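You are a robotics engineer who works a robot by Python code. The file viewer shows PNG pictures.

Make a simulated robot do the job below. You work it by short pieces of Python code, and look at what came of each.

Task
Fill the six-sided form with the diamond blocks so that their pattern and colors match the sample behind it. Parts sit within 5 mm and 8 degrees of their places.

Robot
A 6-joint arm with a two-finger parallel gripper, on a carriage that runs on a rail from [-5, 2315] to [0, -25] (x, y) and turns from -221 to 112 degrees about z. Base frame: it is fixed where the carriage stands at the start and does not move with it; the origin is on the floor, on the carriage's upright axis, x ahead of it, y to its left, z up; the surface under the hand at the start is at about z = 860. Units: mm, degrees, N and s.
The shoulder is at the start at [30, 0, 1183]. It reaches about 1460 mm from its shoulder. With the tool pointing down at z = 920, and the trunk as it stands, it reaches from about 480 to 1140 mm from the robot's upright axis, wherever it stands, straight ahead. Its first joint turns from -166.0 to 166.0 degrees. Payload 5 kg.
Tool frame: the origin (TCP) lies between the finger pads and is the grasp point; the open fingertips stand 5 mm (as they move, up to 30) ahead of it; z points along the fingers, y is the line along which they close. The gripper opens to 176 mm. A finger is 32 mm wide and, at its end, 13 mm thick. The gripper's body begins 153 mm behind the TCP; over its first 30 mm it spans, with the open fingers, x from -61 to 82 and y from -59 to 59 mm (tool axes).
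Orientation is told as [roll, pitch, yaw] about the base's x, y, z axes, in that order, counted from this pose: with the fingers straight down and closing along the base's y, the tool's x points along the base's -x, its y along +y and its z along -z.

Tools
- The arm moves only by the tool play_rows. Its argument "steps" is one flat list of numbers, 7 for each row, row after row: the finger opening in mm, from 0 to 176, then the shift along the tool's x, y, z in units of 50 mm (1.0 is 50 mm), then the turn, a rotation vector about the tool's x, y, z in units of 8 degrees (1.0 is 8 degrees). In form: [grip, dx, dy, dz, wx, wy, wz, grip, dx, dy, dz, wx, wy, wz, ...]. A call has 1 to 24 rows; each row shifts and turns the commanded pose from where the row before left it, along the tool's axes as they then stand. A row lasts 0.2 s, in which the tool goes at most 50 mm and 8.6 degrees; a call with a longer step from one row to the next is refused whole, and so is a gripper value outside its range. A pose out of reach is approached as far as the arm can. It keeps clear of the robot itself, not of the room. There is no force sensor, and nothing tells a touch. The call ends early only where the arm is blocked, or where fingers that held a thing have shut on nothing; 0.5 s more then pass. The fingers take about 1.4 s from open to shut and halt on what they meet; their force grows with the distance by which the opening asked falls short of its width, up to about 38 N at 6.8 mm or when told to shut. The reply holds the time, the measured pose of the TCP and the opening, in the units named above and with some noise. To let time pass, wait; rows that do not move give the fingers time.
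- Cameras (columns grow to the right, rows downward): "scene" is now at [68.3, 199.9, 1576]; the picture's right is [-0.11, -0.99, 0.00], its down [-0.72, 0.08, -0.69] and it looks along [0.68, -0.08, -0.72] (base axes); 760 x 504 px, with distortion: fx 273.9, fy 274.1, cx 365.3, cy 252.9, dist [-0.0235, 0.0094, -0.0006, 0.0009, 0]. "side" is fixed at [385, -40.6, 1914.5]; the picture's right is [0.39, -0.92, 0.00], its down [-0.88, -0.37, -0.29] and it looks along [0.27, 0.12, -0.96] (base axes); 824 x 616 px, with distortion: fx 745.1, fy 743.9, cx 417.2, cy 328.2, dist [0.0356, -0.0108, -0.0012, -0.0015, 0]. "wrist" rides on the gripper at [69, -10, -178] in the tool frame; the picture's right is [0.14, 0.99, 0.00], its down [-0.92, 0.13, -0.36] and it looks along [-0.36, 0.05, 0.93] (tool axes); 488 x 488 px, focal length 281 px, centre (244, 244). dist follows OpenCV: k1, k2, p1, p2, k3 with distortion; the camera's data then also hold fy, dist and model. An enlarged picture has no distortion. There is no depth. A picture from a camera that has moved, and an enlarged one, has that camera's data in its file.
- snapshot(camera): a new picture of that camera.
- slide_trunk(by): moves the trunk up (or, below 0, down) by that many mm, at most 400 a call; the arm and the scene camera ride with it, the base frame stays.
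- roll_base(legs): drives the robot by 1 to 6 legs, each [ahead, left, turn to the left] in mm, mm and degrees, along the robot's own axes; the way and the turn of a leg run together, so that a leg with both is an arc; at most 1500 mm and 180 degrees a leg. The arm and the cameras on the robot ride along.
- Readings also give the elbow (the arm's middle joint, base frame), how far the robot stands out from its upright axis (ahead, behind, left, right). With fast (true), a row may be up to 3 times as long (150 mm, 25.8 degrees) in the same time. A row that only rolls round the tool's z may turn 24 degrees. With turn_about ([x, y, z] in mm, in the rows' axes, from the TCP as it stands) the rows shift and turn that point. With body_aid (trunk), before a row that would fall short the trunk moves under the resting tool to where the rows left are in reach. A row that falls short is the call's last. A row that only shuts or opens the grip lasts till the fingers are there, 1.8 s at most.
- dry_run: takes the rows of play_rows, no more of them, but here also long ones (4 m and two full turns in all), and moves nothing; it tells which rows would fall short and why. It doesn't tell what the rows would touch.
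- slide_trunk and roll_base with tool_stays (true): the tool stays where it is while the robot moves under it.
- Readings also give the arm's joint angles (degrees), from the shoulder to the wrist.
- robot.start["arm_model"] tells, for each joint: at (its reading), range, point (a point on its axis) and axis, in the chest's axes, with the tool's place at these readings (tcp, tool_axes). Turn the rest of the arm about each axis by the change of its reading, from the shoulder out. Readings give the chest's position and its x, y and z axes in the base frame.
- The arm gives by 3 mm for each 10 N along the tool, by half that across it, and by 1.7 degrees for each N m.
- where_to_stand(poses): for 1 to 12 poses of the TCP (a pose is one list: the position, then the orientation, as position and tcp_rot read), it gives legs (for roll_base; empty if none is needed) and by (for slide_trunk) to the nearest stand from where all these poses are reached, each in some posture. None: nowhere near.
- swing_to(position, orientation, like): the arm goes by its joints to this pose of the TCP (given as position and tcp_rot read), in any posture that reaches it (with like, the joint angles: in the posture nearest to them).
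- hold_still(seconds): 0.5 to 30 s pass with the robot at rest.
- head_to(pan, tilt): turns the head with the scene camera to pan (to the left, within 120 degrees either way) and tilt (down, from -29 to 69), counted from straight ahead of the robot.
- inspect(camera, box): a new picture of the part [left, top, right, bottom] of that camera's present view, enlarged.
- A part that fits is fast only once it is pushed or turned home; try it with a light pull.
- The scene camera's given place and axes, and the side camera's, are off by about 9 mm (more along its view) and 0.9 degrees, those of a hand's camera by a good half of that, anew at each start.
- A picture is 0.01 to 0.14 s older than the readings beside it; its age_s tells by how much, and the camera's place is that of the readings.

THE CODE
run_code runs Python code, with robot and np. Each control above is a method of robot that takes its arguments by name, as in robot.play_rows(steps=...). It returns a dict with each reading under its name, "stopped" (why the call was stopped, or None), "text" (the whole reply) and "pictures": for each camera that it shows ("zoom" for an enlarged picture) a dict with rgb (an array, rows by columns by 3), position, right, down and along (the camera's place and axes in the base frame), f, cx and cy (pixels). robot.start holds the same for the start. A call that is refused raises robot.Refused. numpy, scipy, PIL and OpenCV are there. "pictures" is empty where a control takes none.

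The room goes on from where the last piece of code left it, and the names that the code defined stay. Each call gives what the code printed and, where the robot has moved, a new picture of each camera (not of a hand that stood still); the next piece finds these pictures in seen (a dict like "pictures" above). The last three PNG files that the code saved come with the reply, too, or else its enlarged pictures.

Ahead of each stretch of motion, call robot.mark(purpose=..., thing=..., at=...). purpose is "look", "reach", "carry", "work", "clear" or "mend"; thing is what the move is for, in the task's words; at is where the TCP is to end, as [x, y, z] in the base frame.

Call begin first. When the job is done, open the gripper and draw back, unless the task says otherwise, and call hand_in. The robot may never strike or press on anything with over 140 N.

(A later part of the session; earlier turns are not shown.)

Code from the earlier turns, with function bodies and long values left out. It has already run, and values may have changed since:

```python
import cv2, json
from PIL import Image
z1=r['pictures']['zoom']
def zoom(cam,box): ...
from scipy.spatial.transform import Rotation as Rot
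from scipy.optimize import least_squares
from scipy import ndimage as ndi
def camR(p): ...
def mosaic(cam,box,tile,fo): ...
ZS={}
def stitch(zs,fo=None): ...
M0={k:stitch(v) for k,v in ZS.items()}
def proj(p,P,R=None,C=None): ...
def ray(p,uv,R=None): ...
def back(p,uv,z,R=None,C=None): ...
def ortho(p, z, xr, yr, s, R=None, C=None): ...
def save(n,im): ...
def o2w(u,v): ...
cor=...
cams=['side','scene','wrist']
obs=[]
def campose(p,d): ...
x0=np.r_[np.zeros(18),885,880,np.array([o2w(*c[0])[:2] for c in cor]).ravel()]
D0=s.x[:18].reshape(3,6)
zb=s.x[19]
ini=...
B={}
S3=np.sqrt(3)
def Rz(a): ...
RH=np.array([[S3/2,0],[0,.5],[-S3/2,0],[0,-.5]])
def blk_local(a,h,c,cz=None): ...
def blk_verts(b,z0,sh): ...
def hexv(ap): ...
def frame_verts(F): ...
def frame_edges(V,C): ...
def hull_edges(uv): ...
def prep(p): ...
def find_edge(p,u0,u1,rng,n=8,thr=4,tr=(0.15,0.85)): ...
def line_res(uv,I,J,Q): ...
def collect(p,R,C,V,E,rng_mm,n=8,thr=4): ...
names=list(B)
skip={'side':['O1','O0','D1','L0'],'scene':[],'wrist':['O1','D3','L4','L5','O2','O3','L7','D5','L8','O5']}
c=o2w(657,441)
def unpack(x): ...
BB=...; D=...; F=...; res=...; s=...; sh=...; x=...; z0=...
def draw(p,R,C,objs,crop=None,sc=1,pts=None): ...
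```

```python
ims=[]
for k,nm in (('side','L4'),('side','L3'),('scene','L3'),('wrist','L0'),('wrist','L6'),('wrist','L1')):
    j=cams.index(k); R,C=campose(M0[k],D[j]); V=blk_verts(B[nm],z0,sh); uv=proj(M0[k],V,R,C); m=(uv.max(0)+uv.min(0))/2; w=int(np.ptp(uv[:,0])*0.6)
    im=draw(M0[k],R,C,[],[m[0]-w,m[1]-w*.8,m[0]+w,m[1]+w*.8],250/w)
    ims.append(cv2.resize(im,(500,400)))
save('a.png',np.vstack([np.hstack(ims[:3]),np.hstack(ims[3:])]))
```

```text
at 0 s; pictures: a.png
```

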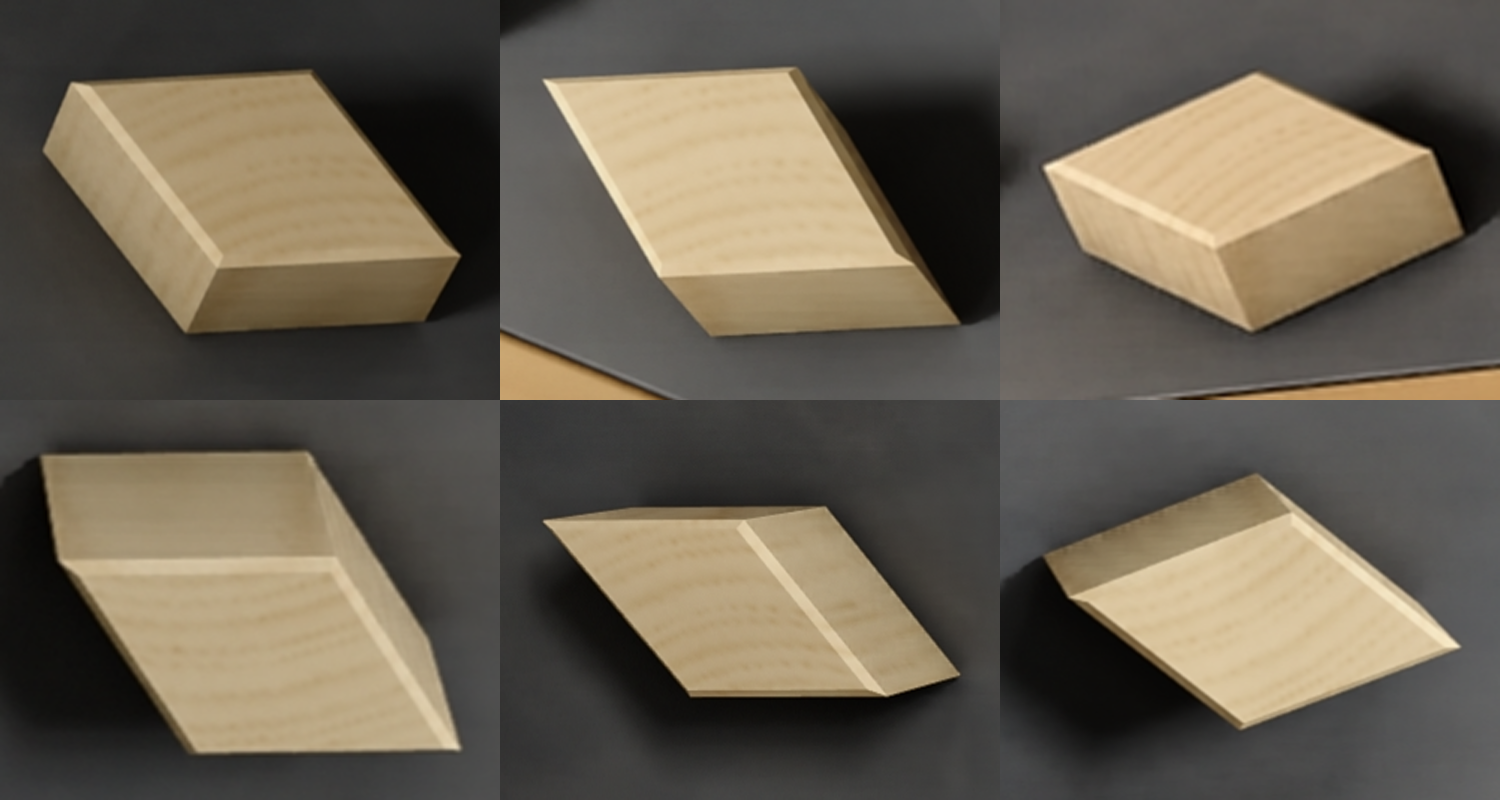

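```python
def blk_local(a,h,c,cz,ab=None):
    a2=a-2*c/(S3/2); ab=a if ab is None else ab
    return np.vstack([np.c_[RH*ab,np.zeros(4)],np.c_[RH*a,np.full(4,h-cz)],np.c_[RH*a2,np.full(4,h)]])
BF=[[3,2,1,0]]+[[i,(i+1)%4,4+(i+1)%4,4+i] for i in range(4)]+[[4+i,4+(i+1)%4,8+(i+1)%4,8+i] for i in range(4)]+[[8,9,10,11]]
def vis_edges(V,C,FC=BF,minc=0.05):
    E=set()
    for f in FC:
        n=np.cross(V[f[1]]-V[f[0]],V[f[2]]-V[f[1]]); n/=np.linalg.norm(n); v=C-V[f].mean(0); v/=np.linalg.norm(v)
        if n@v>minc:
            for i in range(len(f)): E.add(tuple(sorted((f[i],f[(i+1)%len(f)]))))
    return sorted(E)
shp=np.array([39.64,26.6,1.5,1.3,39.64])
for rng in (0.7,0.5):
    O=[]
    for j,k in enumerate(cams):
        if k=='scene': continue
        R,C=campose(M0[k],D[j])
        for nm in names:
            if nm in skip[k] or nm[0]=='D': continue
            V=blk_verts(B[nm],z0,shp)
            O.append((k,R,C,nm)+collect(M0[k],R,C,V,vis_edges(V,C),rng))
    def res(x):
        return np.concatenate([line_res(proj(M0[k],blk_verts(B[nm],x[5],x[:5]),R,C),I,J,Q)/sc for k,R,C,nm,I,J,Q,sc in O])
    s=least_squares(res,np.r_[shp,z0],loss='soft_l1',f_scale=0.1); shp=s.x[:5]; print(s.x,np.median(abs(s.fun)))
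ims=[]
for k,nm in (('side','L4'),('side','L3'),('scene','L3'),('wrist','L0'),('wrist','L6'),('wrist','L1')):
    j=cams.index(k); R,C=campose(M0[k],D[j]); V=blk_verts(B[nm],s.x[5],shp); uv=proj(M0[k],V,R,C); m=(uv.max(0)+uv.min(0))/2; w=int(np.ptp(uv[:,0])*0.6)
    im=draw(M0[k],R,C,[(V,vis_edges(V,C))],[m[0]-w,m[1]-w*.8,m[0]+w,m[1]+w*.8],250/w)
    ims.append(cv2.resize(im,(500,400)))
save('a.png',np.vstack([np.hstack(ims[:3]),np.hstack(ims[3:])]))
R,C=campose(M0['side'],D[0]); uv=proj(M0['side'],frame_verts(F),R,C)
a1=draw(M0['side'],R,C,[],[uv[0,0]-120,uv[0,1]-100,uv[0,0]+120,uv[0,1]+100],3)
R,C=campose(M0['wrist'],D[2]); uv=proj(M0['wrist'],frame_verts(F),R,C)
a2=draw(M0['wrist'],R,C,[],[uv[0,0]-120,uv[0,1]-100,uv[0,0]+120,uv[0,1]+100],3)
save('b.png',np.hstack([a1,a2]))
```

```text
[ 39.72  27.08   1.5    1.82  39.77 846.98] 0.05189604904904517
[ 39.72  27.09   1.5    1.81  39.77 846.97] 0.05133313629224913
at 0 s; pictures: a.png, b.png
```

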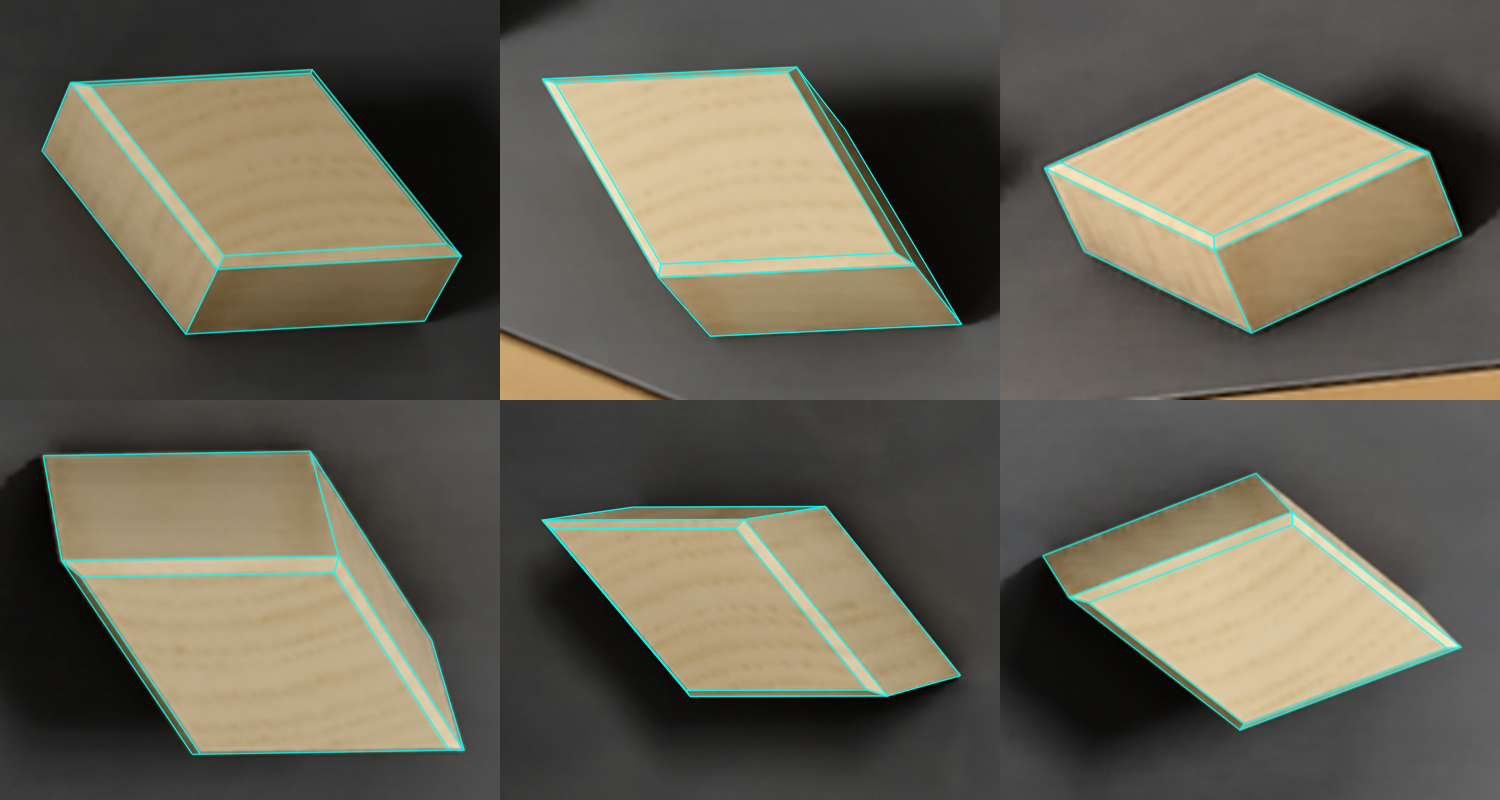

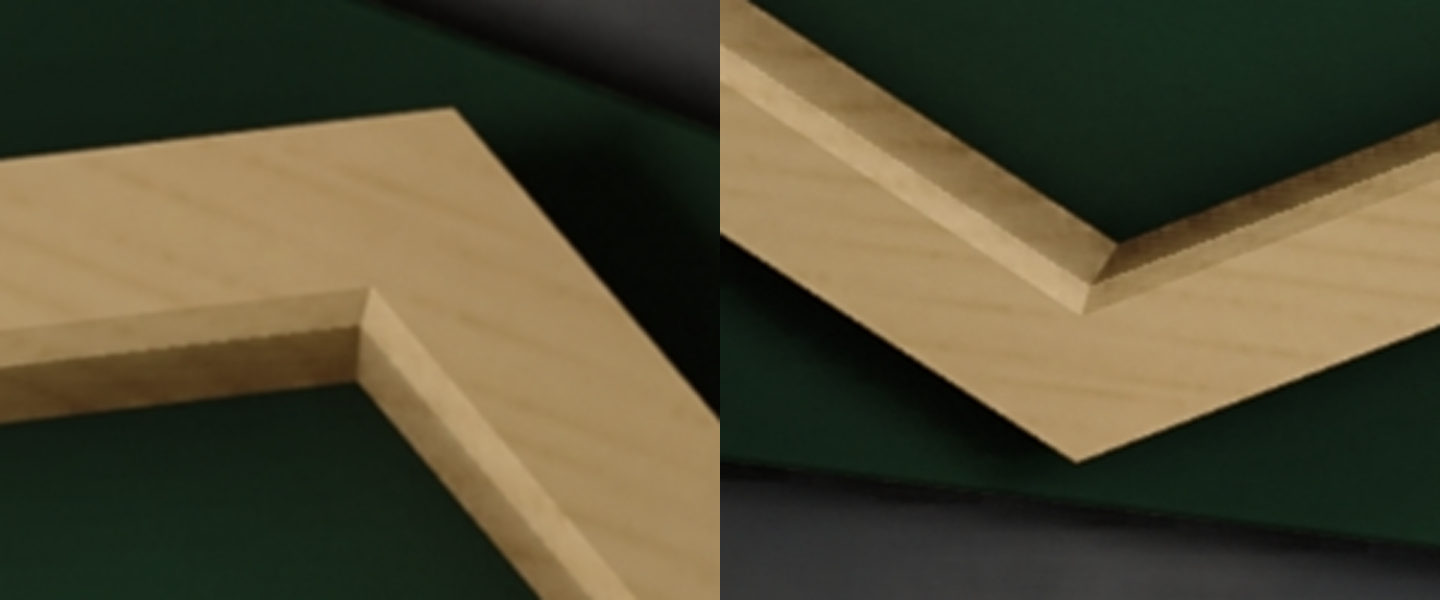

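```python
def frame_verts(F):
    x,y,yaw,a1,a2,a3,w,zt,zf,c,cz=F
    ap=np.array([a1,a2,a3]*2); vi=hexv(ap); vo=hexv(ap+w); vc=hexv(ap+c)
    V=np.vstack([np.c_[vi,np.full(6,zt-cz)],np.c_[vo,np.full(6,zt)],np.c_[vi,np.full(6,zf)],np.c_[vo,np.full(6,zf)],np.c_[vc,np.full(6,zt)]])
    return V@Rz(yaw).T+np.array([x,y,0])
def frame_edges(V,C,inner=True):
    E=[]
    for i in range(6):
        j=(i+1)%6
        d=V[j]-V[i]; n=np.array([d[1],-d[0],0]); n/=np.linalg.norm(n)
        vi=C-V[i]; vi/=np.linalg.norm(vi); vo=C-V[6+i]; vo/=np.linalg.norm(vo)
        nc=np.cross(V[24+i]-V[i],d); nc/=np.linalg.norm(nc)
        if inner:
            if vi@nc>0.15: E+=[(i,j),(24+i,24+j)]
            elif vi@nc<-0.03: E.append((24+i,24+j))
            if vi@n<-0.1: E.append((12+i,12+j))
        if abs(vo@n)>0.08 or vo@n<0: E.append((6+j,6+i))
        if vo@n>0.08: E.append((18+j,18+i))
    return E
F=np.r_[F[:9],2.5,3.5]; F[3:6]-=0.3;F[6]+=0.3
x=np.r_[D.ravel(),z0,shp[:4],F,np.array([B[k] for k in names]).ravel()]
def unpack(x): return x[:18].reshape(3,6),x[18],x[19:23],x[23:34],x[34:].reshape(-1,3)
for rng in (1,0.7,0.5):
    D,z0,sh,F,BB=unpack(x); O=[]
    for j,k in enumerate(cams):
        R,C=campose(M0[k],D[j])
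        for i,nm in enumerate(names):
            if nm in skip[k]: continue
            V=blk_verts(BB[i],z0,sh)
            O.append((j,i)+collect(M0[k],R,C,V,None if k=='scene' or nm[0]=='D' else vis_edges(V,C),rng))
        V=frame_verts(F); O.append((j,-1)+collect(M0[k],R,C,V,frame_edges(V,C),rng,16,2))
    def res(x):
        D,z0,sh,F,BB=unpack(x); RC=[campose(M0[k],D[j]) for j,k in enumerate(cams)]
        Vs=[blk_verts(b,z0,sh) for b in BB]+[frame_verts(F)]
        r=[line_res(proj(M0[cams[j]],Vs[i],*RC[j]),I,J,Q)/sc/0.2 for j,i,I,J,Q,sc in O if len(I)]
        sg=np.array([[6,6,6,.55,.55,.55]]*2+[[3,3,3,.3,.3,.3]])
        return np.r_[np.concatenate(r),(D/sg).ravel()*0.5]
    s=least_squares(res,x,loss='soft_l1',f_scale=0.7,max_nfev=25,x_scale='jac'); x=s.x
    D,z0,sh,F,BB=unpack(x)
    print(rng,len(s.fun),np.median(np.abs(s.fun))*0.2,z0,sh,F)
print(D)
for k,b in zip(names,BB): B[k]=b.copy()
w=sh[0]*S3/2
print('w',w,'clear',2*F[3]-5*w,2*F[4]-6*w,2*F[5]-5*w)
# sample, rectified
P=M0['side']
src=np.array([[433,107],[160,163],[128,334],[318,533],[577,499],[633,333]],np.float32)
a_=100; dst=np.array([[0,-2.5],[-1.5*S3,-1],[-1.5*S3,1],[0,2.5],[1.5*S3,1],[1.5*S3,-1]],np.float32)*a_+[330,300]
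Hh,_=cv2.findHomography(src,dst)
save('sample.png',cv2.warpPerspective(z1['rgb'],Hh,(660,600)))
g1=zoom('scene',[235,60,375,215]); save('g1.png',g1['rgb'])
g2=zoom('side',[90,20,360,250]); save('g2.png',g2['rgb'])
```

```text
1 3986 0.06670989899003225 847.4119182792629 [39.76 26.91  1.41  1.95] [748.41 129.9    0.38  87.69 105.16  87.86  17.83 872.4  858.17   2.04   3.25]
0.7 3957 0.05199635971991545 847.4897508390019 [39.75 26.9   1.43  1.95] [748.53 129.62   0.36  87.61 105.04  87.64  17.98 872.34 858.21   2.09   3.07]
0.5 3957 0.04834476017257506 847.4356381578655 [39.74 26.91  1.45  1.92] [748.29 129.61   0.36  87.59 105.03  87.63  17.98 872.29 858.16   2.09   3.07]
[[-2.03 -2.02 -4.7   0.18 -0.23  0.01]
 [-2.02 10.28  2.5  -0.07 -0.38 -0.48]
 [ 1.03 -1.17  0.44 -0.31 -0.3   0.38]]
w 34.42014048491227 clear 3.0828029134031567 3.5412604288381715 3.16232431728875
at 0 s; pictures: sample.png, g1.png, g2.png
```

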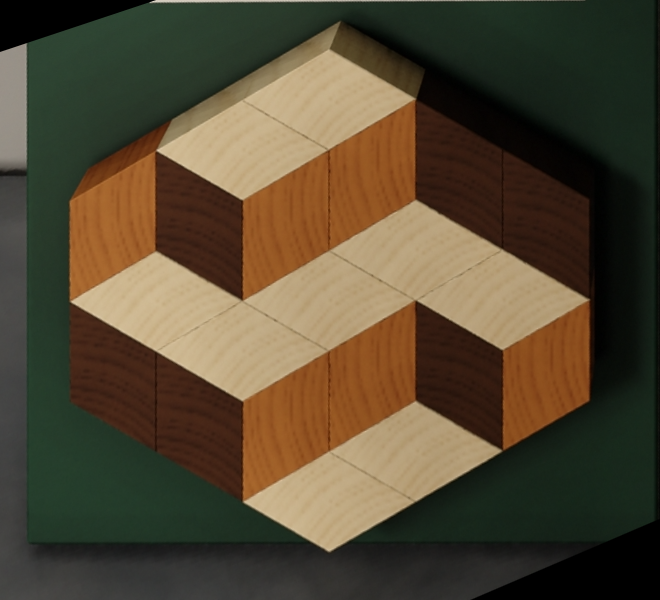

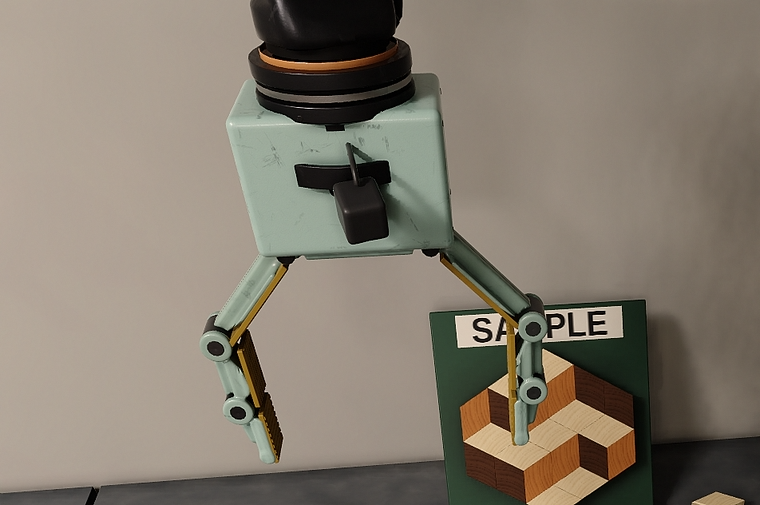

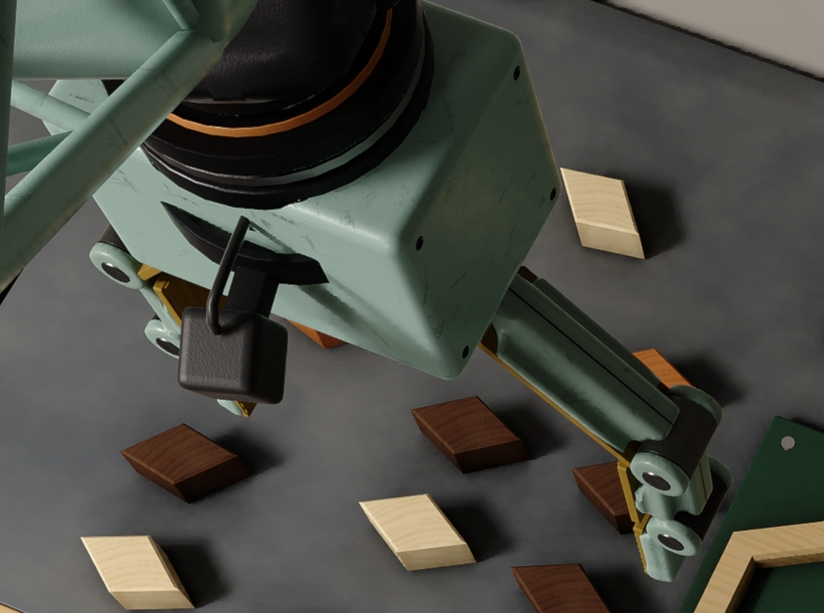

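```python
slots_uv={'L':[(0,2),(-1,1.5),(-2,0),(-1,-.5),(0,0),(1,.5),(2,0),(0,-2),(1,-1.5)],
'O':[(-2.5,.75),(-.5,.75),(.5,1.25),(-.5,-1.25),(.5,-.75),(2.5,-.75)],
'D':[(-1.5,.75),(1.5,1.25),(2.5,.75),(-2.5,-.75),(-1.5,-1.25),(1.5,-.75)]}
TH={'L':90,'O':-30,'D':30}
SL={}
for c_,l in slots_uv.items():
    for i,(u,v) in enumerate(l): SL[c_.lower()+str(i)]=np.array([v*40.4,-u*S3/2*40.4,TH[c_]])
def poly(b,a=39.7): return (RH*a)@Rz(b[2])[:2,:2].T+b[:2]
def sep(P,Q):
    best=-1e9
    for A_,B_ in((P,Q),(Q,P)):
        d=np.roll(A_,-1,0)-A_; n=np.c_[d[:,1],-d[:,0]]; n/=np.linalg.norm(n,axis=1,keepdims=True)
        best=max(best,((B_@n.T).min(0)-(A_*n).sum(1)).max())
    return best
def fingers(c,psi,op,dx=0,th=14):
    out=[]
    for s_ in(1,-1):
        y0,y1=sorted([s_*17.3,s_*(op/2+th)])
        out.append(np.array([[-16+dx,y0],[16+dx,y0],[16+dx,y1],[-16+dx,y1]])@Rz(psi)[:2,:2].T+c[:2])
    return out
def wrap(a,p=180): return (a+p/2)%p-p/2
blockers={}
for k,b in SL.items():
    for o in(-30,30):
        psi=wrap(b[2]+o)
        blockers[k,o]={m for m,q in SL.items() if m!=k and min(sep(f,poly(q)) for f in fingers(b,psi,42))<-0.3}
    print(k,b,{int(wrap(b[2]+o)):sorted(blockers[k,o]) for o in(-30,30)})
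for k,b in B.items():
    print(k,b,{o:round(min(min(sep(f,poly(q)) for f in fingers(b,b[2]+o,52)) for m,q in B.items() if m!=k),1) for o in(-30,30)})
im=np.full((600,660,3),30,np.uint8)
col={'l':(215,195,150),'o':(190,110,45),'d':(80,40,25)}
for k,b in SL.items():
    P=poly(b); uv=np.c_[330-P[:,1]*2.5,300-P[:,0]*2.5]; cv2.fillPoly(im,[uv.astype(np.int32)],col[k[0]]); cv2.putText(im,k,(int(uv[:,0].mean()-12),int(uv[:,1].mean()+6)),0,0.7,(0,120,255),2)
save('a.png',np.hstack([im,np.array(Image.open('sample.png'))]))
```

```text
l0 [80.8  0.  90. ] {60: ['l1', 'o1', 'o2'], -60: ['o1', 'o2']}
l1 [60.6  34.99 90.  ] {60: ['d0', 'l0', 'o1'], -60: ['d0', 'o1']}
l2 [ 0.   69.97 90.  ] {60: ['d0', 'd3', 'd4', 'o0'], -60: ['d0', 'd3', 'd4', 'l3', 'o0']}
l3 [-20.2   34.99  90.  ] {60: ['d0', 'd4', 'l4', 'o1', 'o3'], -60: ['d0', 'd4', 'l2', 'o1', 'o3']}
l4 [ 0.  0. 90.] {60: ['l3', 'l5', 'o1', 'o2', 'o3', 'o4'], -60: ['o1', 'o2', 'o3', 'o4']}
l5 [ 20.2  -34.99  90.  ] {60: ['d1', 'd5', 'l4', 'o2', 'o4'], -60: ['d1', 'd5', 'l6', 'o2', 'o4']}
l6 [  0.   -69.97  90.  ] {60: ['d1', 'd2', 'd5', 'o5'], -60: ['d1', 'd2', 'd5', 'l5', 'o5']}
l7 [-80.8   0.   90. ] {60: ['l8', 'o3', 'o4'], -60: ['o3', 'o4']}
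l8 [-60.6  -34.99  90.  ] {60: ['d5', 'l7', 'o4'], -60: ['d5', 'o4']}
o0 [ 30.3   87.47 -30.  ] {-60: ['d0', 'l2'], 0: ['d0', 'l2']}
o1 [ 30.3   17.49 -30.  ] {-60: ['d0', 'l1', 'l4', 'l5'], 0: ['d0', 'l1', 'l4', 'l5', 'o2']}
o2 [ 50.5  -17.49 -30.  ] {-60: ['d1', 'l0', 'l1', 'l5'], 0: ['d1', 'l0', 'l1', 'l5', 'o1']}
o3 [-50.5   17.49 -30.  ] {-60: ['d4', 'l3', 'l7', 'l8'], 0: ['d4', 'l3', 'l7', 'l8', 'o4']}
o4 [-30.3  -17.49 -30.  ] {-60: ['d5', 'l3', 'l4', 'l8'], 0: ['d5', 'l3', 'l4', 'l8', 'o3']}
o5 [-30.3  -87.47 -30.  ] {-60: ['d5', 'l6'], 0: ['d5', 'l6']}
d0 [30.3  52.48 30.  ] {0: ['l1', 'l2', 'o0', 'o1'], 60: ['l1', 'l2', 'o0', 'o1']}
d1 [ 50.5  -52.48  30.  ] {0: ['d2', 'l5', 'o2'], 60: ['l5', 'o2']}
d2 [ 30.3  -87.47  30.  ] {0: ['d1', 'l5', 'l6'], 60: ['l5', 'l6']}
d3 [-30.3   87.47  30.  ] {0: ['d4', 'l2', 'l3'], 60: ['l2', 'l3']}
d4 [-50.5   52.48  30.  ] {0: ['d3', 'l3', 'o3'], 60: ['l3', 'o3']}
d5 [-30.3  -52.48  30.  ] {0: ['l6', 'l8', 'o4', 'o5'], 60: ['l6', 'l8', 'o4', 'o5']}
L0 [965.94 418.99  69.61] {-30: np.float64(88.7), 30: np.float64(63.5)}
O0 [868.55 342.66  96.  ] {-30: np.float64(16.6), 30: np.float64(10.8)}
O1 [841.49 541.74 103.87] {-30: np.float64(67.6), 30: np.float64(50.6)}
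D0 [799.46 424.64  96.51] {-30: np.float64(5.0), 30: np.float64(10.6)}
D1 [800.36 321.17  93.71] {-30: np.float64(9.9), 30: np.float64(11.1)}
L1 [731.71 424.03  90.72] {-30: np.float64(6.6), 30: np.float64(8.3)}
D2 [726.63 326.06  85.94] {-30: np.float64(11.5), 30: np.float64(13.9)}
D3 [717.88 568.68 110.57] {-30: np.float64(9.5), 30: np.float64(17.5)}
L2 [646.2  560.28  84.27] {-30: np.float64(16.3), 30: np.float64(10.0)}
L3 [634.33 464.16  85.98] {-30: np.float64(40.0), 30: np.float64(36.0)}
D4 [628.38 347.17  86.87] {-30: np.float64(36.5), 30: np.float64(42.6)}
L4 [942.64 -82.54  86.27] {-30: np.float64(45.3), 30: np.float64(31.3)}
L5 [ 910.   -186.85   98.99] {-30: np.float64(29.5), 30: np.float64(22.3)}
O2 [831.3  -67.08  88.66] {-30: np.float64(45.5), 30: np.float64(51.3)}
O3 [ 841.71 -229.41  101.46] {-30: np.float64(27.7), 30: np.float64(22.0)}
L6 [711.76 -81.58  68.54] {-30: np.float64(30.6), 30: np.float64(22.4)}
L7 [ 729.72 -190.26   86.57] {-30: np.float64(25.6), 30: np.float64(29.7)}
D5 [ 709.06 -296.91   99.02] {-30: np.float64(17.9), 30: np.float64(17.5)}
O4 [628.24 -77.92  90.75] {-30: np.float64(23.5), 30: np.float64(21.8)}
L8 [ 644.58 -173.34   96.96] {-30: np.float64(26.3), 30: np.float64(34.7)}
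O5 [ 626.99 -280.62  130.97] {-30: np.float64(22.9), 30: np.float64(36.3)}
at 0 s; pictures: a.png
```

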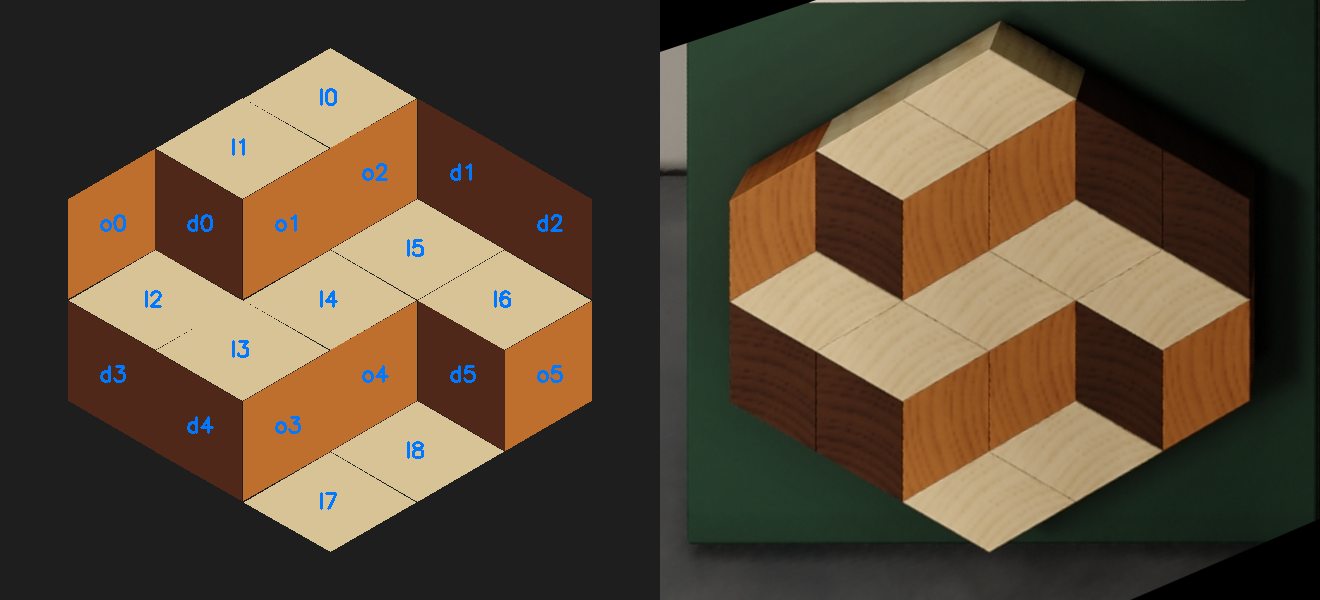

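```python
R0=np.diag([-1.,1,-1])
def toolR(psi): return Rz(psi)@R0
def readR(r): return Rot.from_euler('xyz',r['tcp_rot'],degrees=True).as_matrix()@R0
CMD=dict(p=np.array([657.3,273.4,1198.7]),R=toolR(0),g=176.)
def rows_from(poses,grips):
    p,R=CMD['p'],CMD['R']; st=[]
    for (q,Q),g in zip(poses,grips):
        st+=[float(g)]+list(R.T@(q-p)/50)+list(np.degrees(Rot.from_matrix(R.T@Q).as_rotvec())/8); p,R=q,Q
    return [float(v) for v in st]
def bez(P,n=400):
    from scipy.special import comb
    P=np.array(P,float); k=len(P)-1; t=np.linspace(0,1,n)[:,None]
    return sum(comb(k,i)*t**i*(1-t)**(k-i)*P[i] for i in range(k+1))
def timed(path,Ra,Rb,w,vmax=46,v0=10,v1=6,acc=16,wmax=8.3):
    # path: dense points, w: dense share of the turn; speeds in mm per row
    rv=Rot.from_matrix(Rb@Ra.T).as_rotvec(); ang=np.degrees(np.linalg.norm(rv))
    ds=np.linalg.norm(np.diff(path,axis=0),axis=1)+1e-9; dw=np.abs(np.diff(w))*ang+1e-12
    v=np.minimum(vmax,wmax*ds/dw); v[0]=min(v[0],v0); v[-1]=min(v[-1],v1)
    for i in range(1,len(v)): v[i]=min(v[i],np.sqrt(v[i-1]**2+2*acc*ds[i]))
    for i in range(len(v)-2,-1,-1): v[i]=min(v[i],np.sqrt(v[i+1]**2+2*acc*0.75*ds[i]))
    T=np.r_[0,np.cumsum(ds/v)]; n=int(np.ceil(T[-1])); tt=np.linspace(0,T[-1],n+1)[1:]
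    return [(np.array([np.interp(t,T,path[:,k]) for k in range(3)]),Rot.from_rotvec(rv*np.interp(t,T,w)).as_matrix()@Ra) for t in tt]
LOG=[]
def play(poses,grips):
    if np.isscalar(grips): grips=[grips]*len(poses)
    assert len(poses)<=24
    r=robot.play_rows(steps=rows_from(poses,grips))
    CMD.update(p=poses[-1][0].copy(),R=poses[-1][1].copy(),g=grips[-1])
    e=np.array(r['position'])-CMD['p']; er=np.degrees(Rot.from_matrix(readR(r)@CMD['R'].T).as_rotvec())
    LOG.append((dict(CMD),{k:v for k,v in r.items() if k!='pictures'}))
    print('t',r['time'],'rows',len(poses),'stop',r['stopped'],'cmd',CMD['p'],'read-cmd',e,er,'grip',r['grip_width'])
    return r
b=B['D2']; tgt=np.array([b[0],b[1],945.]); p0=CMD['p']
path=bez([p0,(p0+tgt)/2+[0,0,40],tgt+[0,0,70],tgt]); sN=np.r_[0,np.cumsum(np.linalg.norm(np.diff(path,axis=0),axis=1))]; sN/=sN[-1]
poses=timed(path,CMD['R'],toolR(b[2]-30),sN)
grips=np.interp(np.arange(len(poses)),[-1,len(poses)-3],[176,52])
st=rows_from(poses,grips); print(np.array(st).reshape(-1,7))
print(robot.dry_run(steps=st)['text'],tgt,b)
```

```text
[[158.29  -0.12   0.09   0.3    0.     0.    -0.43]
 [140.57  -0.23   0.15   0.57   0.     0.    -0.82]
 [122.86  -0.29   0.15   0.71   0.     0.    -1.01]
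 [105.14  -0.29   0.1    0.72   0.     0.    -1.01]
 [ 87.43  -0.27   0.05   0.73   0.     0.    -1.01]
 [ 69.71  -0.22   0.01   0.74   0.     0.    -1.01]
 [ 52.    -0.14  -0.01   0.65   0.     0.    -0.87]
 [ 52.    -0.05  -0.01   0.44   0.     0.    -0.57]
 [ 52.    -0.01  -0.     0.22   0.     0.    -0.28]]
every row is in reach [726.63 326.06 945.  ] [726.63 326.06  85.94]
at 0 s; pictures: scene, wrist, side
```

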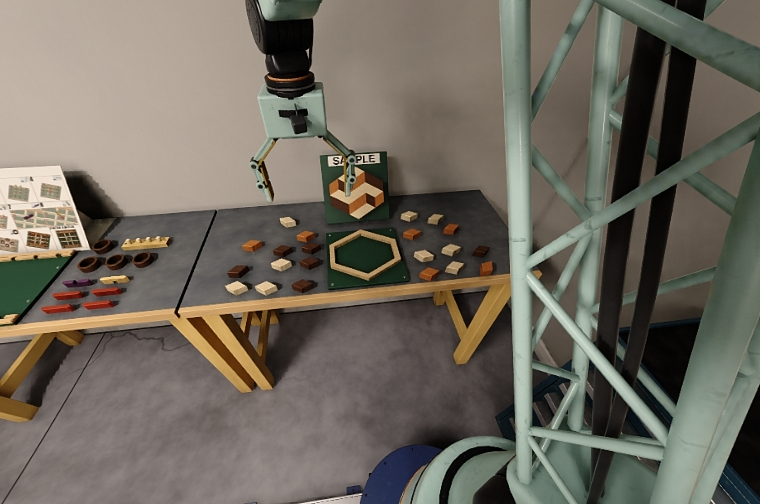

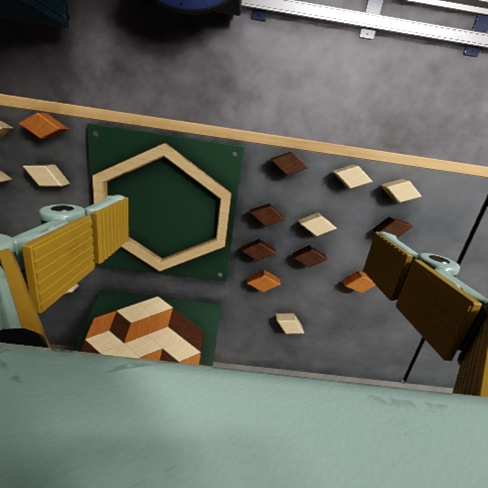

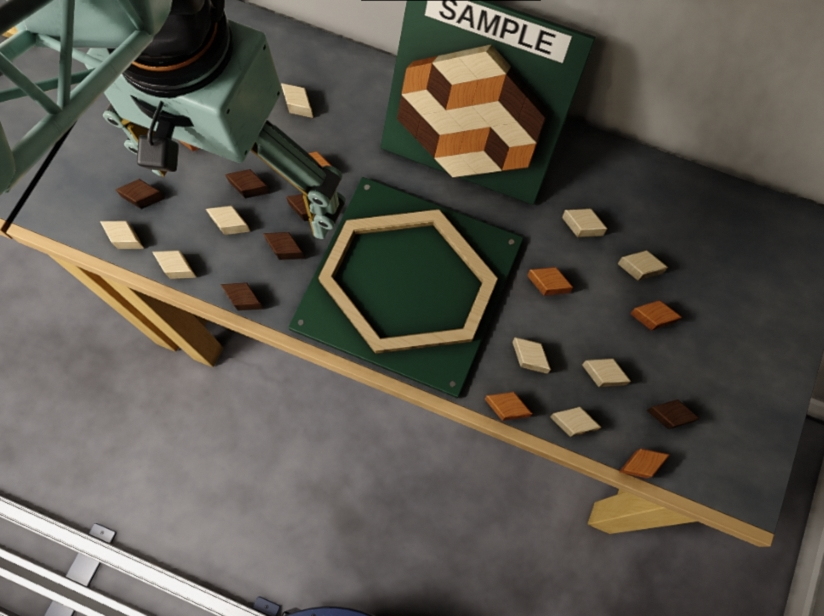

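```python
def projd(p,P,R,C):
    q=(np.asarray(P,float)-C)@R; xy=q[...,:2]/q[...,2:]
    if 'dist' in p:
        k1,k2,p1,p2,k3=p['dist']; x_,y_=xy[...,0],xy[...,1]; r2=x_*x_+y_*y_; f_=1+k1*r2+k2*r2*r2
        xy=np.stack([x_*f_+2*p1*x_*y_+p2*(r2+2*x_*x_),y_*f_+p1*(r2+2*y_*y_)+2*p2*x_*y_],-1)
    return xy*[p['f'],p.get('fy',p['f'])]+[p['cx'],p['cy']]
FIX={k:campose(M0[k],D[j]) for j,k in enumerate(cams)}
def zoom_at(cam,P,mag=6):
    p=robot.start['pictures'][cam]; uv=projd(p,P,*FIX[cam]); h,w=p['rgb'].shape[:2]; hw=np.array([w,h])/mag/2
    uv=np.clip(uv,hw,[w,h]-hw)
    return zoom(cam,np.round(np.r_[uv-hw,uv+hw]))
TZ0={}
T0=CMD['p'].copy()
def padbox(op,zt,s_,L=30,hw=16):
    return np.array([[-hw,s_*op/2,zt],[hw,s_*op/2,zt],[hw,s_*op/2,zt-L],[-hw,s_*op/2,zt-L]])
E4=[(0,1),(1,2),(2,3),(3,0)]
rows_=[]
for s_ in (1,-1):
    V=padbox(176,5,s_)@toolR(0).T+T0; ims=[]
    for k in cams:
        z=zoom_at(k,V.mean(0),6 if k!='wrist' else 4); TZ0[k,s_]=z
        uv=proj(z,V,*FIX[k]); m=uv.mean(0); w=int(max(np.ptp(uv,axis=0))*0.65)
        im=draw(z,*FIX[k],[(V,E4)],[m[0]-w,m[1]-w,m[0]+w,m[1]+w],240/w); ims.append(cv2.resize(im,(480,480)))
    rows_.append(np.hstack(ims))
save('a.png',np.vstack(rows_))
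```

```text
at 0 s; pictures: a.png
```

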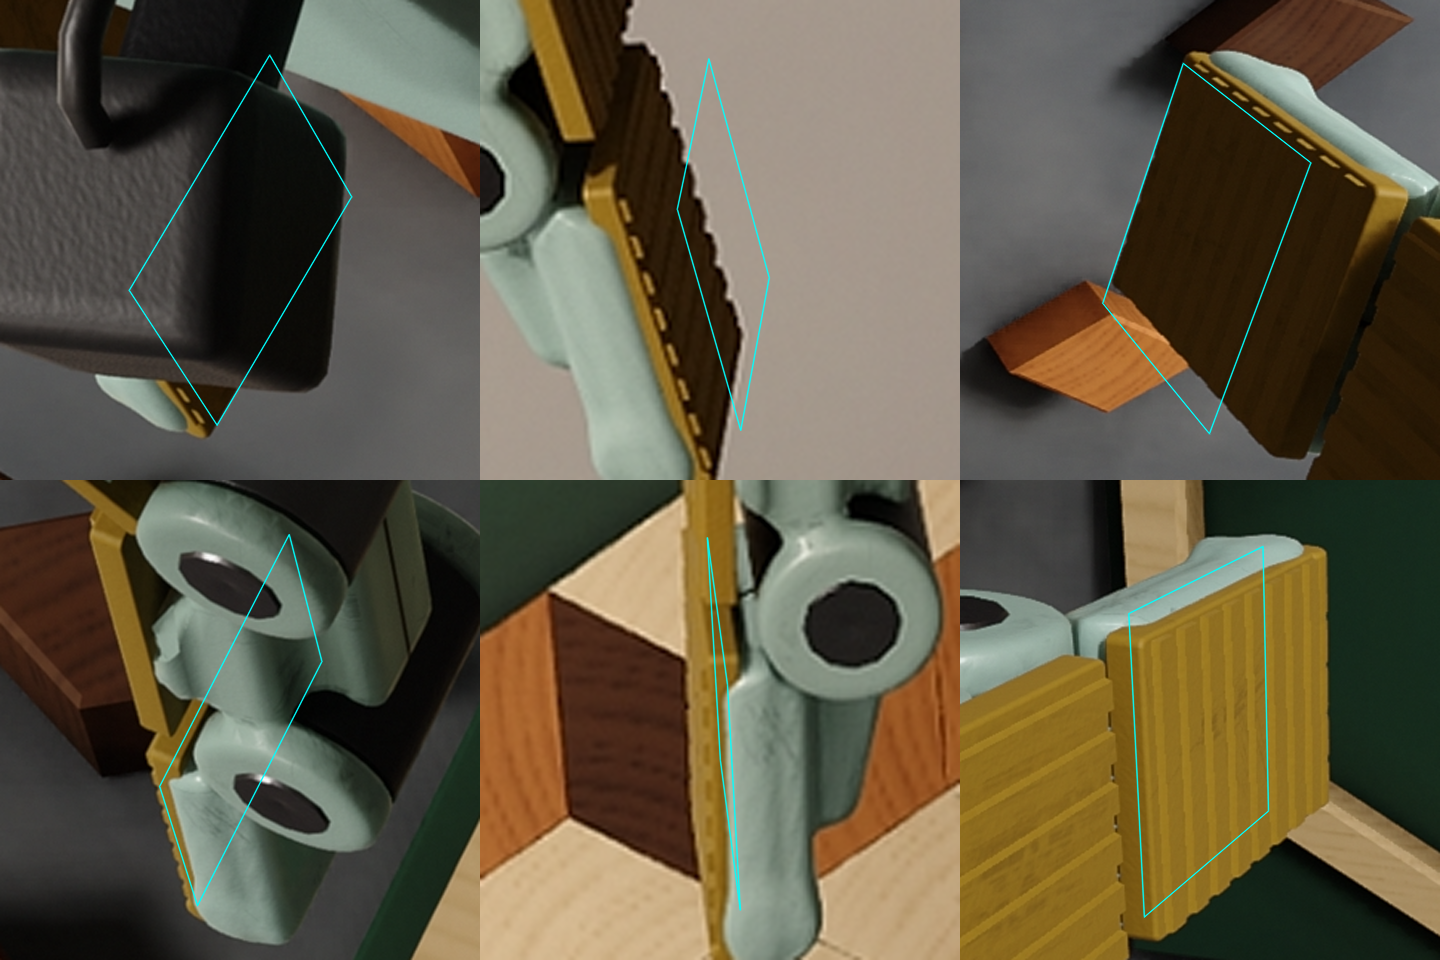

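```python
def tri(obs):
    A=np.zeros((3,3));b_=np.zeros(3);L=[]
    for p,uv,R,C in obs:
        d=ray(p,uv,R); M=np.eye(3)-np.outer(d,d); A+=M;b_+=M@C;L.append((M,C))
    X=np.linalg.solve(A,b_); return X,[round(np.linalg.norm(M@(X-C)),2) for M,C in L]
for s_,pts in ((1,[(207,437),(232,485),(225,57)]),(-1,[(195,437),(235,482),(365,70)])):
    V=padbox(176,5,s_)@toolR(0).T+T0; ob=[]
    for k,q in zip(cams,pts):
        z=TZ0[k,s_]; uv=proj(z,V,*FIX[k]); m=uv.mean(0); w=int(max(np.ptp(uv,axis=0))*0.65)
        ob.append((z,np.array(q)*w/240+np.floor(m-w),)+FIX[k])
    X,e=tri(ob); print(s_,X-T0,e)
robot.mark(purpose='reach',thing='dark diamond block',at=[float(b[0]),float(b[1]),895])
r=play(poses,list(grips)); print(r['text'])
```

```text
1 [-14.46  93.11 -13.78] [np.float64(0.23), np.float64(0.27), np.float64(0.36)]
-1 [-13.86 -85.04 -14.19] [np.float64(0.49), np.float64(0.44), np.float64(0.4)]
t 2.3 rows 9 stop None cmd [726.63 326.06 945.  ] read-cmd [-0.13  0.44  0.1 ] [ 0.    0.   -0.24] grip 51.3
time: 2.3
position: [726.5, 326.5, 945.1]
tcp_rot: [0.0, 0.0, 55.7]
grip_width: 51.3
joint angles: [-25.1, 41.5, 0.0, 103.7, -0.2, 34.9, -30.4]
elbow: [448.2, 196.2, 1638.3]
joints allow a turn about the tool's z of: [200.0, -140.0]
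trunk travel left (down, up): [-150.0, 200.0]
robot x, y, heading: [1.0, -0.7, 0.1]
stands out: [798.0, 247.0, 2545.0, 256.0]
chest position: [-0.2, -0.5, 1182.2]
chest axes: [[1.0, 0.0, 0.0001], [0.0, 1.0, 0.0001], [-0.0001, -0.0001, 1.0]]
head pan, tilt: [-6.5, 46.4]
at 2 s; pictures: scene, wrist, side
```

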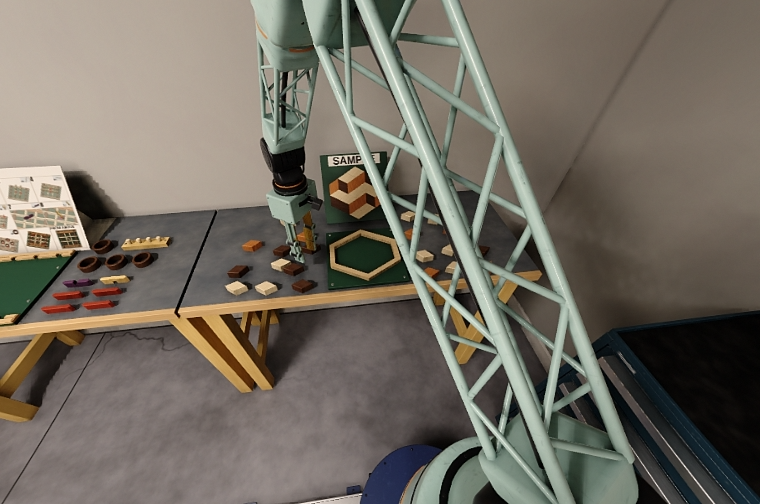

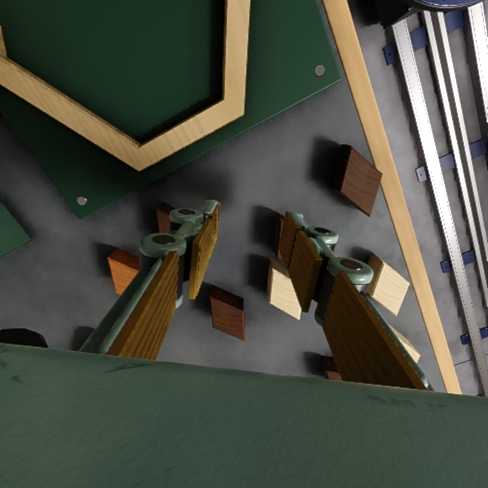

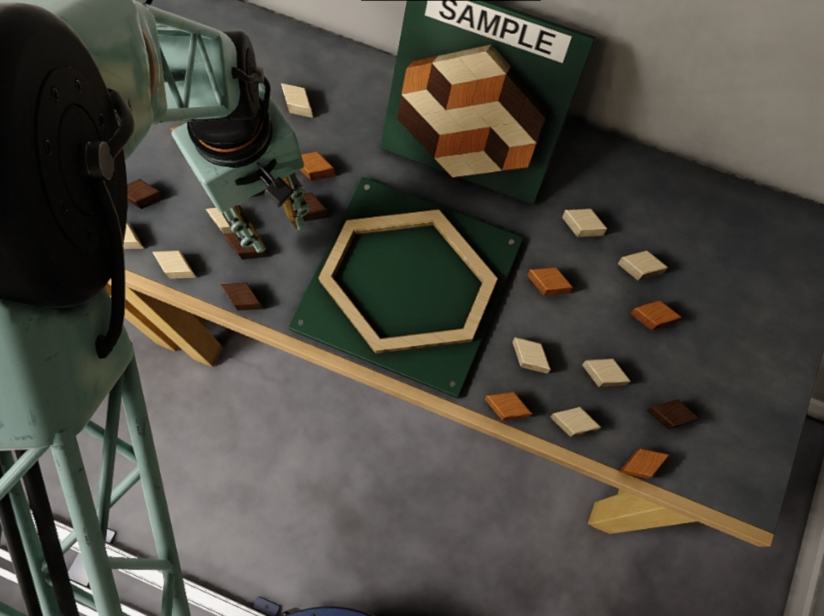

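```python
p=seen['wrist']; print({k:v for k,v in p.items() if k not in('rgb','g')})
R,C=camR(p),np.array(p['position']); V=frame_verts(F)
objs=[(V,frame_edges(V,C))]+[(blk_verts(b,z0,sh),None) for k,b in B.items() if b[1]>200]
save('a.png',draw(p,R,C,objs,None,2))
z=zoom_at('side',CMD['p']-[0,0,30],5); save('b.png',draw(z,*FIX['side'],[(padbox(51.3,30,s_)@CMD['R'].T+CMD['p'],E4) for s_ in(1,-1)]+objs[1:])); zs1=z
z=zoom_at('scene',CMD['p']-[0,0,30],7); save('c.png',draw(z,*FIX['scene'],[(padbox(51.3,30,s_)@CMD['R'].T+CMD['p'],E4) for s_ in(1,-1)]+objs[1:])); zc1=z
```

```text
{'position': array([ 696.8,  265. , 1124.2]), 'right': array([-0.9 ,  0.45, -0.  ]), 'down': array([0.42, 0.84, 0.36]), 'along': array([ 0.16,  0.32, -0.93]), 'f': 280.8, 'cx': 244.0, 'cy': 244.0, 'age_s': 0.027}
at 2 s; pictures: a.png, b.png, c.png
```

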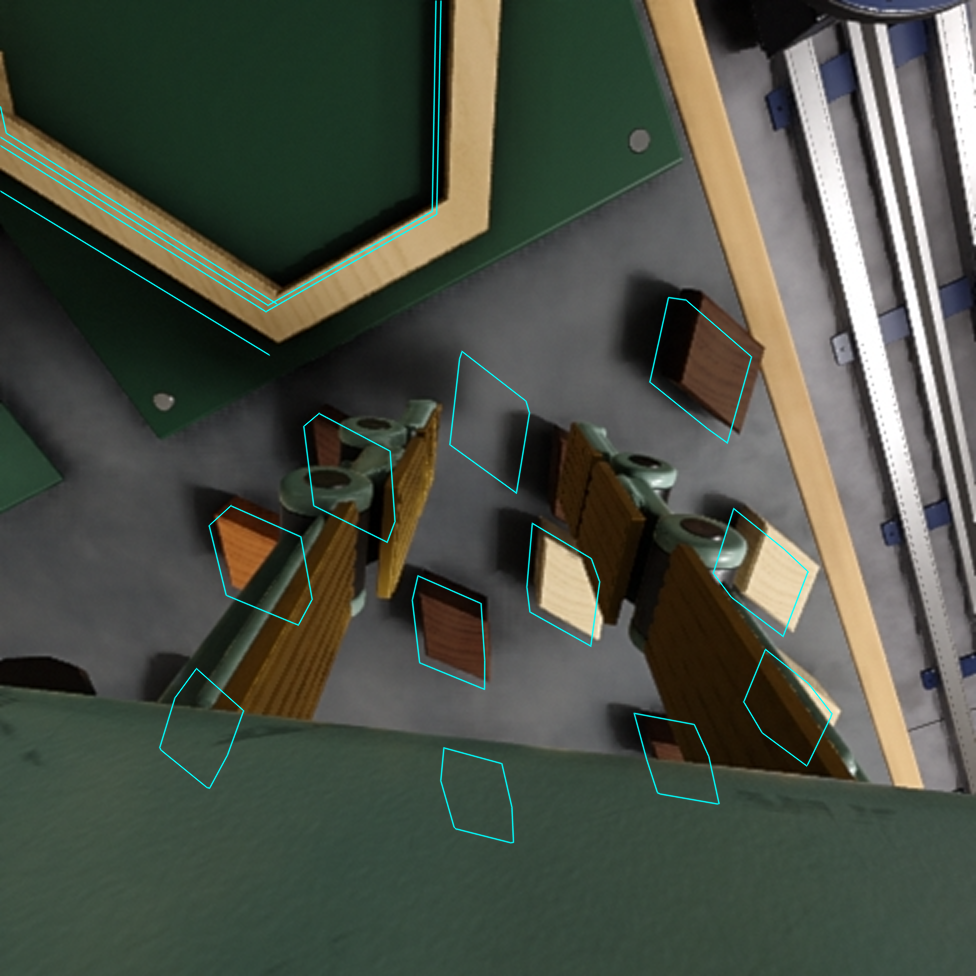

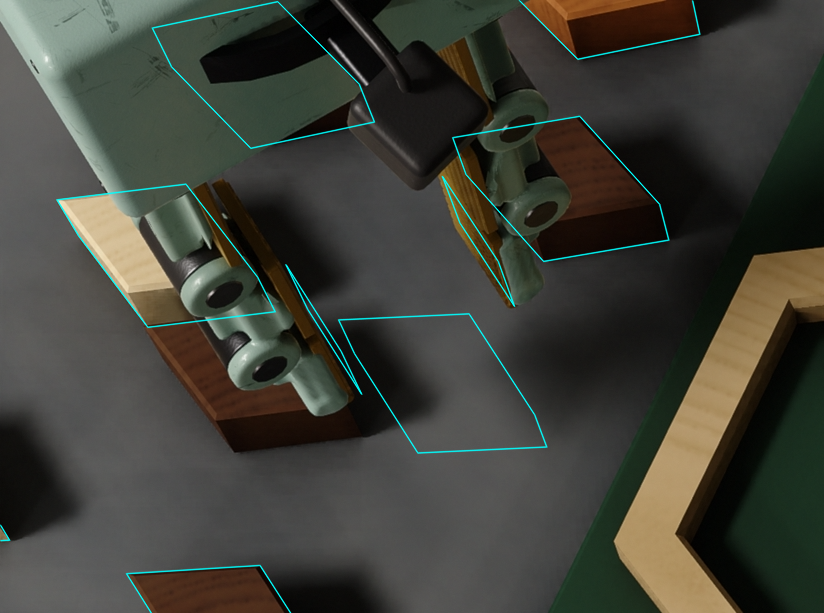

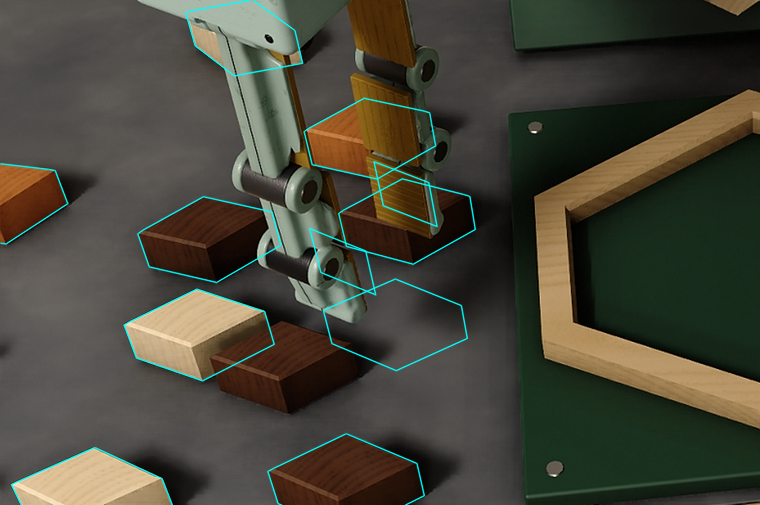

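```python
def wmosaic(box=(0,0,488,380),tile=140):
    return stitch(mosaic('wrist',box,(tile,tile),0))
W1=wmosaic()
def fit_cam(p,R,C,objs,rngs=(4,2,1,0.6),verbose=True):
    # objs: list of (V, edge function)
    for rng in rngs:
        O=[]
        for V,ef,n in objs:
            if ((V-C)@R[:,2]).min()<30: continue
            o=collect(p,R,C,V,ef(V,C) if ef else None,rng,n,2.5)
            if len(o[0]): O.append((V,)+o)
        def res(d):
            R2=Rot.from_rotvec(np.radians(d[3:])).as_matrix()@R
            return np.r_[np.concatenate([line_res(proj(p,V,R2,C+d[:3]),I,J,Q)/sc for V,I,J,Q,sc in O]),d*[.01,.01,.01,.05,.05,.05]]
        s=least_squares(res,np.zeros(6),loss='cauchy',f_scale=max(0.12,rng*0.2))
        R=Rot.from_rotvec(np.radians(s.x[3:])).as_matrix()@R; C=C+s.x[:3]
    if verbose: print('cam fit n',len(s.fun),'med',round(np.median(abs(s.fun)),3),'inl',round(np.mean(abs(s.fun)<0.2),2))
    return R,C
def fit_blk(views,b,zz,rngs=(4,2,1,0.6),inner=False):
    b=np.array(b,float)
    for rng in rngs:
        V=blk_verts(b,zz,sh)
        O=[(p,R,C)+collect(p,R,C,V,vis_edges(V,C) if inner and rng<0.9 else None,rng,10,2.5) for p,R,C in views]
        O=[o for o in O if len(o[3])]
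        s=least_squares(lambda b: np.concatenate([line_res(proj(p,blk_verts(b,zz,sh),R,C),I,J,Q)/sc for p,R,C,I,J,Q,sc in O]),b,loss='cauchy',f_scale=max(0.12,rng*0.2)); b=s.x
    return b,len(s.fun),round(np.mean(abs(s.fun)<0.25),2)
R,C=camR(W1),np.array(W1['position'])+[2,3,-10]
objs=[(frame_verts(F),frame_edges,30)]+[(blk_verts(B[k],z0,sh),None,8) for k in('D4','L3','L1','D0','O0')]
R1,C1=fit_cam(W1,R,C,objs,(6,4,2,1,0.6))
print(C1-W1['position'],np.degrees(Rot.from_matrix(R1@camR(W1).T).as_rotvec()))
q=back(zs1,[236,452],z0,*FIX['side'])-back(zs1,[418,453],z0,*FIX['side'])
bn=fit_blk([(zs1,)+FIX['side'],(zc1,)+FIX['scene']],B['D2']+[q[0],q[1],0],z0); print(bn,B['D2'])
B['D2']=bn[0]
print(fit_blk([(zs1,)+FIX['side'],(zc1,)+FIX['scene']],B['L1'],z0,(1,.6)),B['L1'])
V=frame_verts(F)
save('a.png',draw(W1,R1,C1,[(V,frame_edges(V,C1))]+[(blk_verts(b,z0,sh),None) for k,b in B.items() if b[1]>200],None,0.8))
ZT=zoom('wrist',[175,170,335,330]); save('b.png',cv2.resize(ZT['rgb'],None,fx=2,fy=2,interpolation=cv2.INTER_CUBIC))
save('c.png',np.hstack([cv2.resize(zs1['rgb'][200:450,300:560],None,fx=3,fy=3,interpolation=cv2.INTER_CUBIC),cv2.resize(zc1['rgb'][100:350,250:480],None,fx=3,fy=3,interpolation=cv2.INTER_CUBIC)]))
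```

```text
cam fit n 396 med 0.034 inl 0.88
[ 4.77  2.37 -1.25] [-0.02 -0.42  0.42]
(array([704.49, 379.92,  90.69]), 97, np.float64(0.79)) [726.63 326.06  85.94]
(array([731.7 , 424.03,  90.89]), 87, np.float64(0.79)) [731.71 424.03  90.72]
at 2 s; pictures: a.png, b.png, c.png
```

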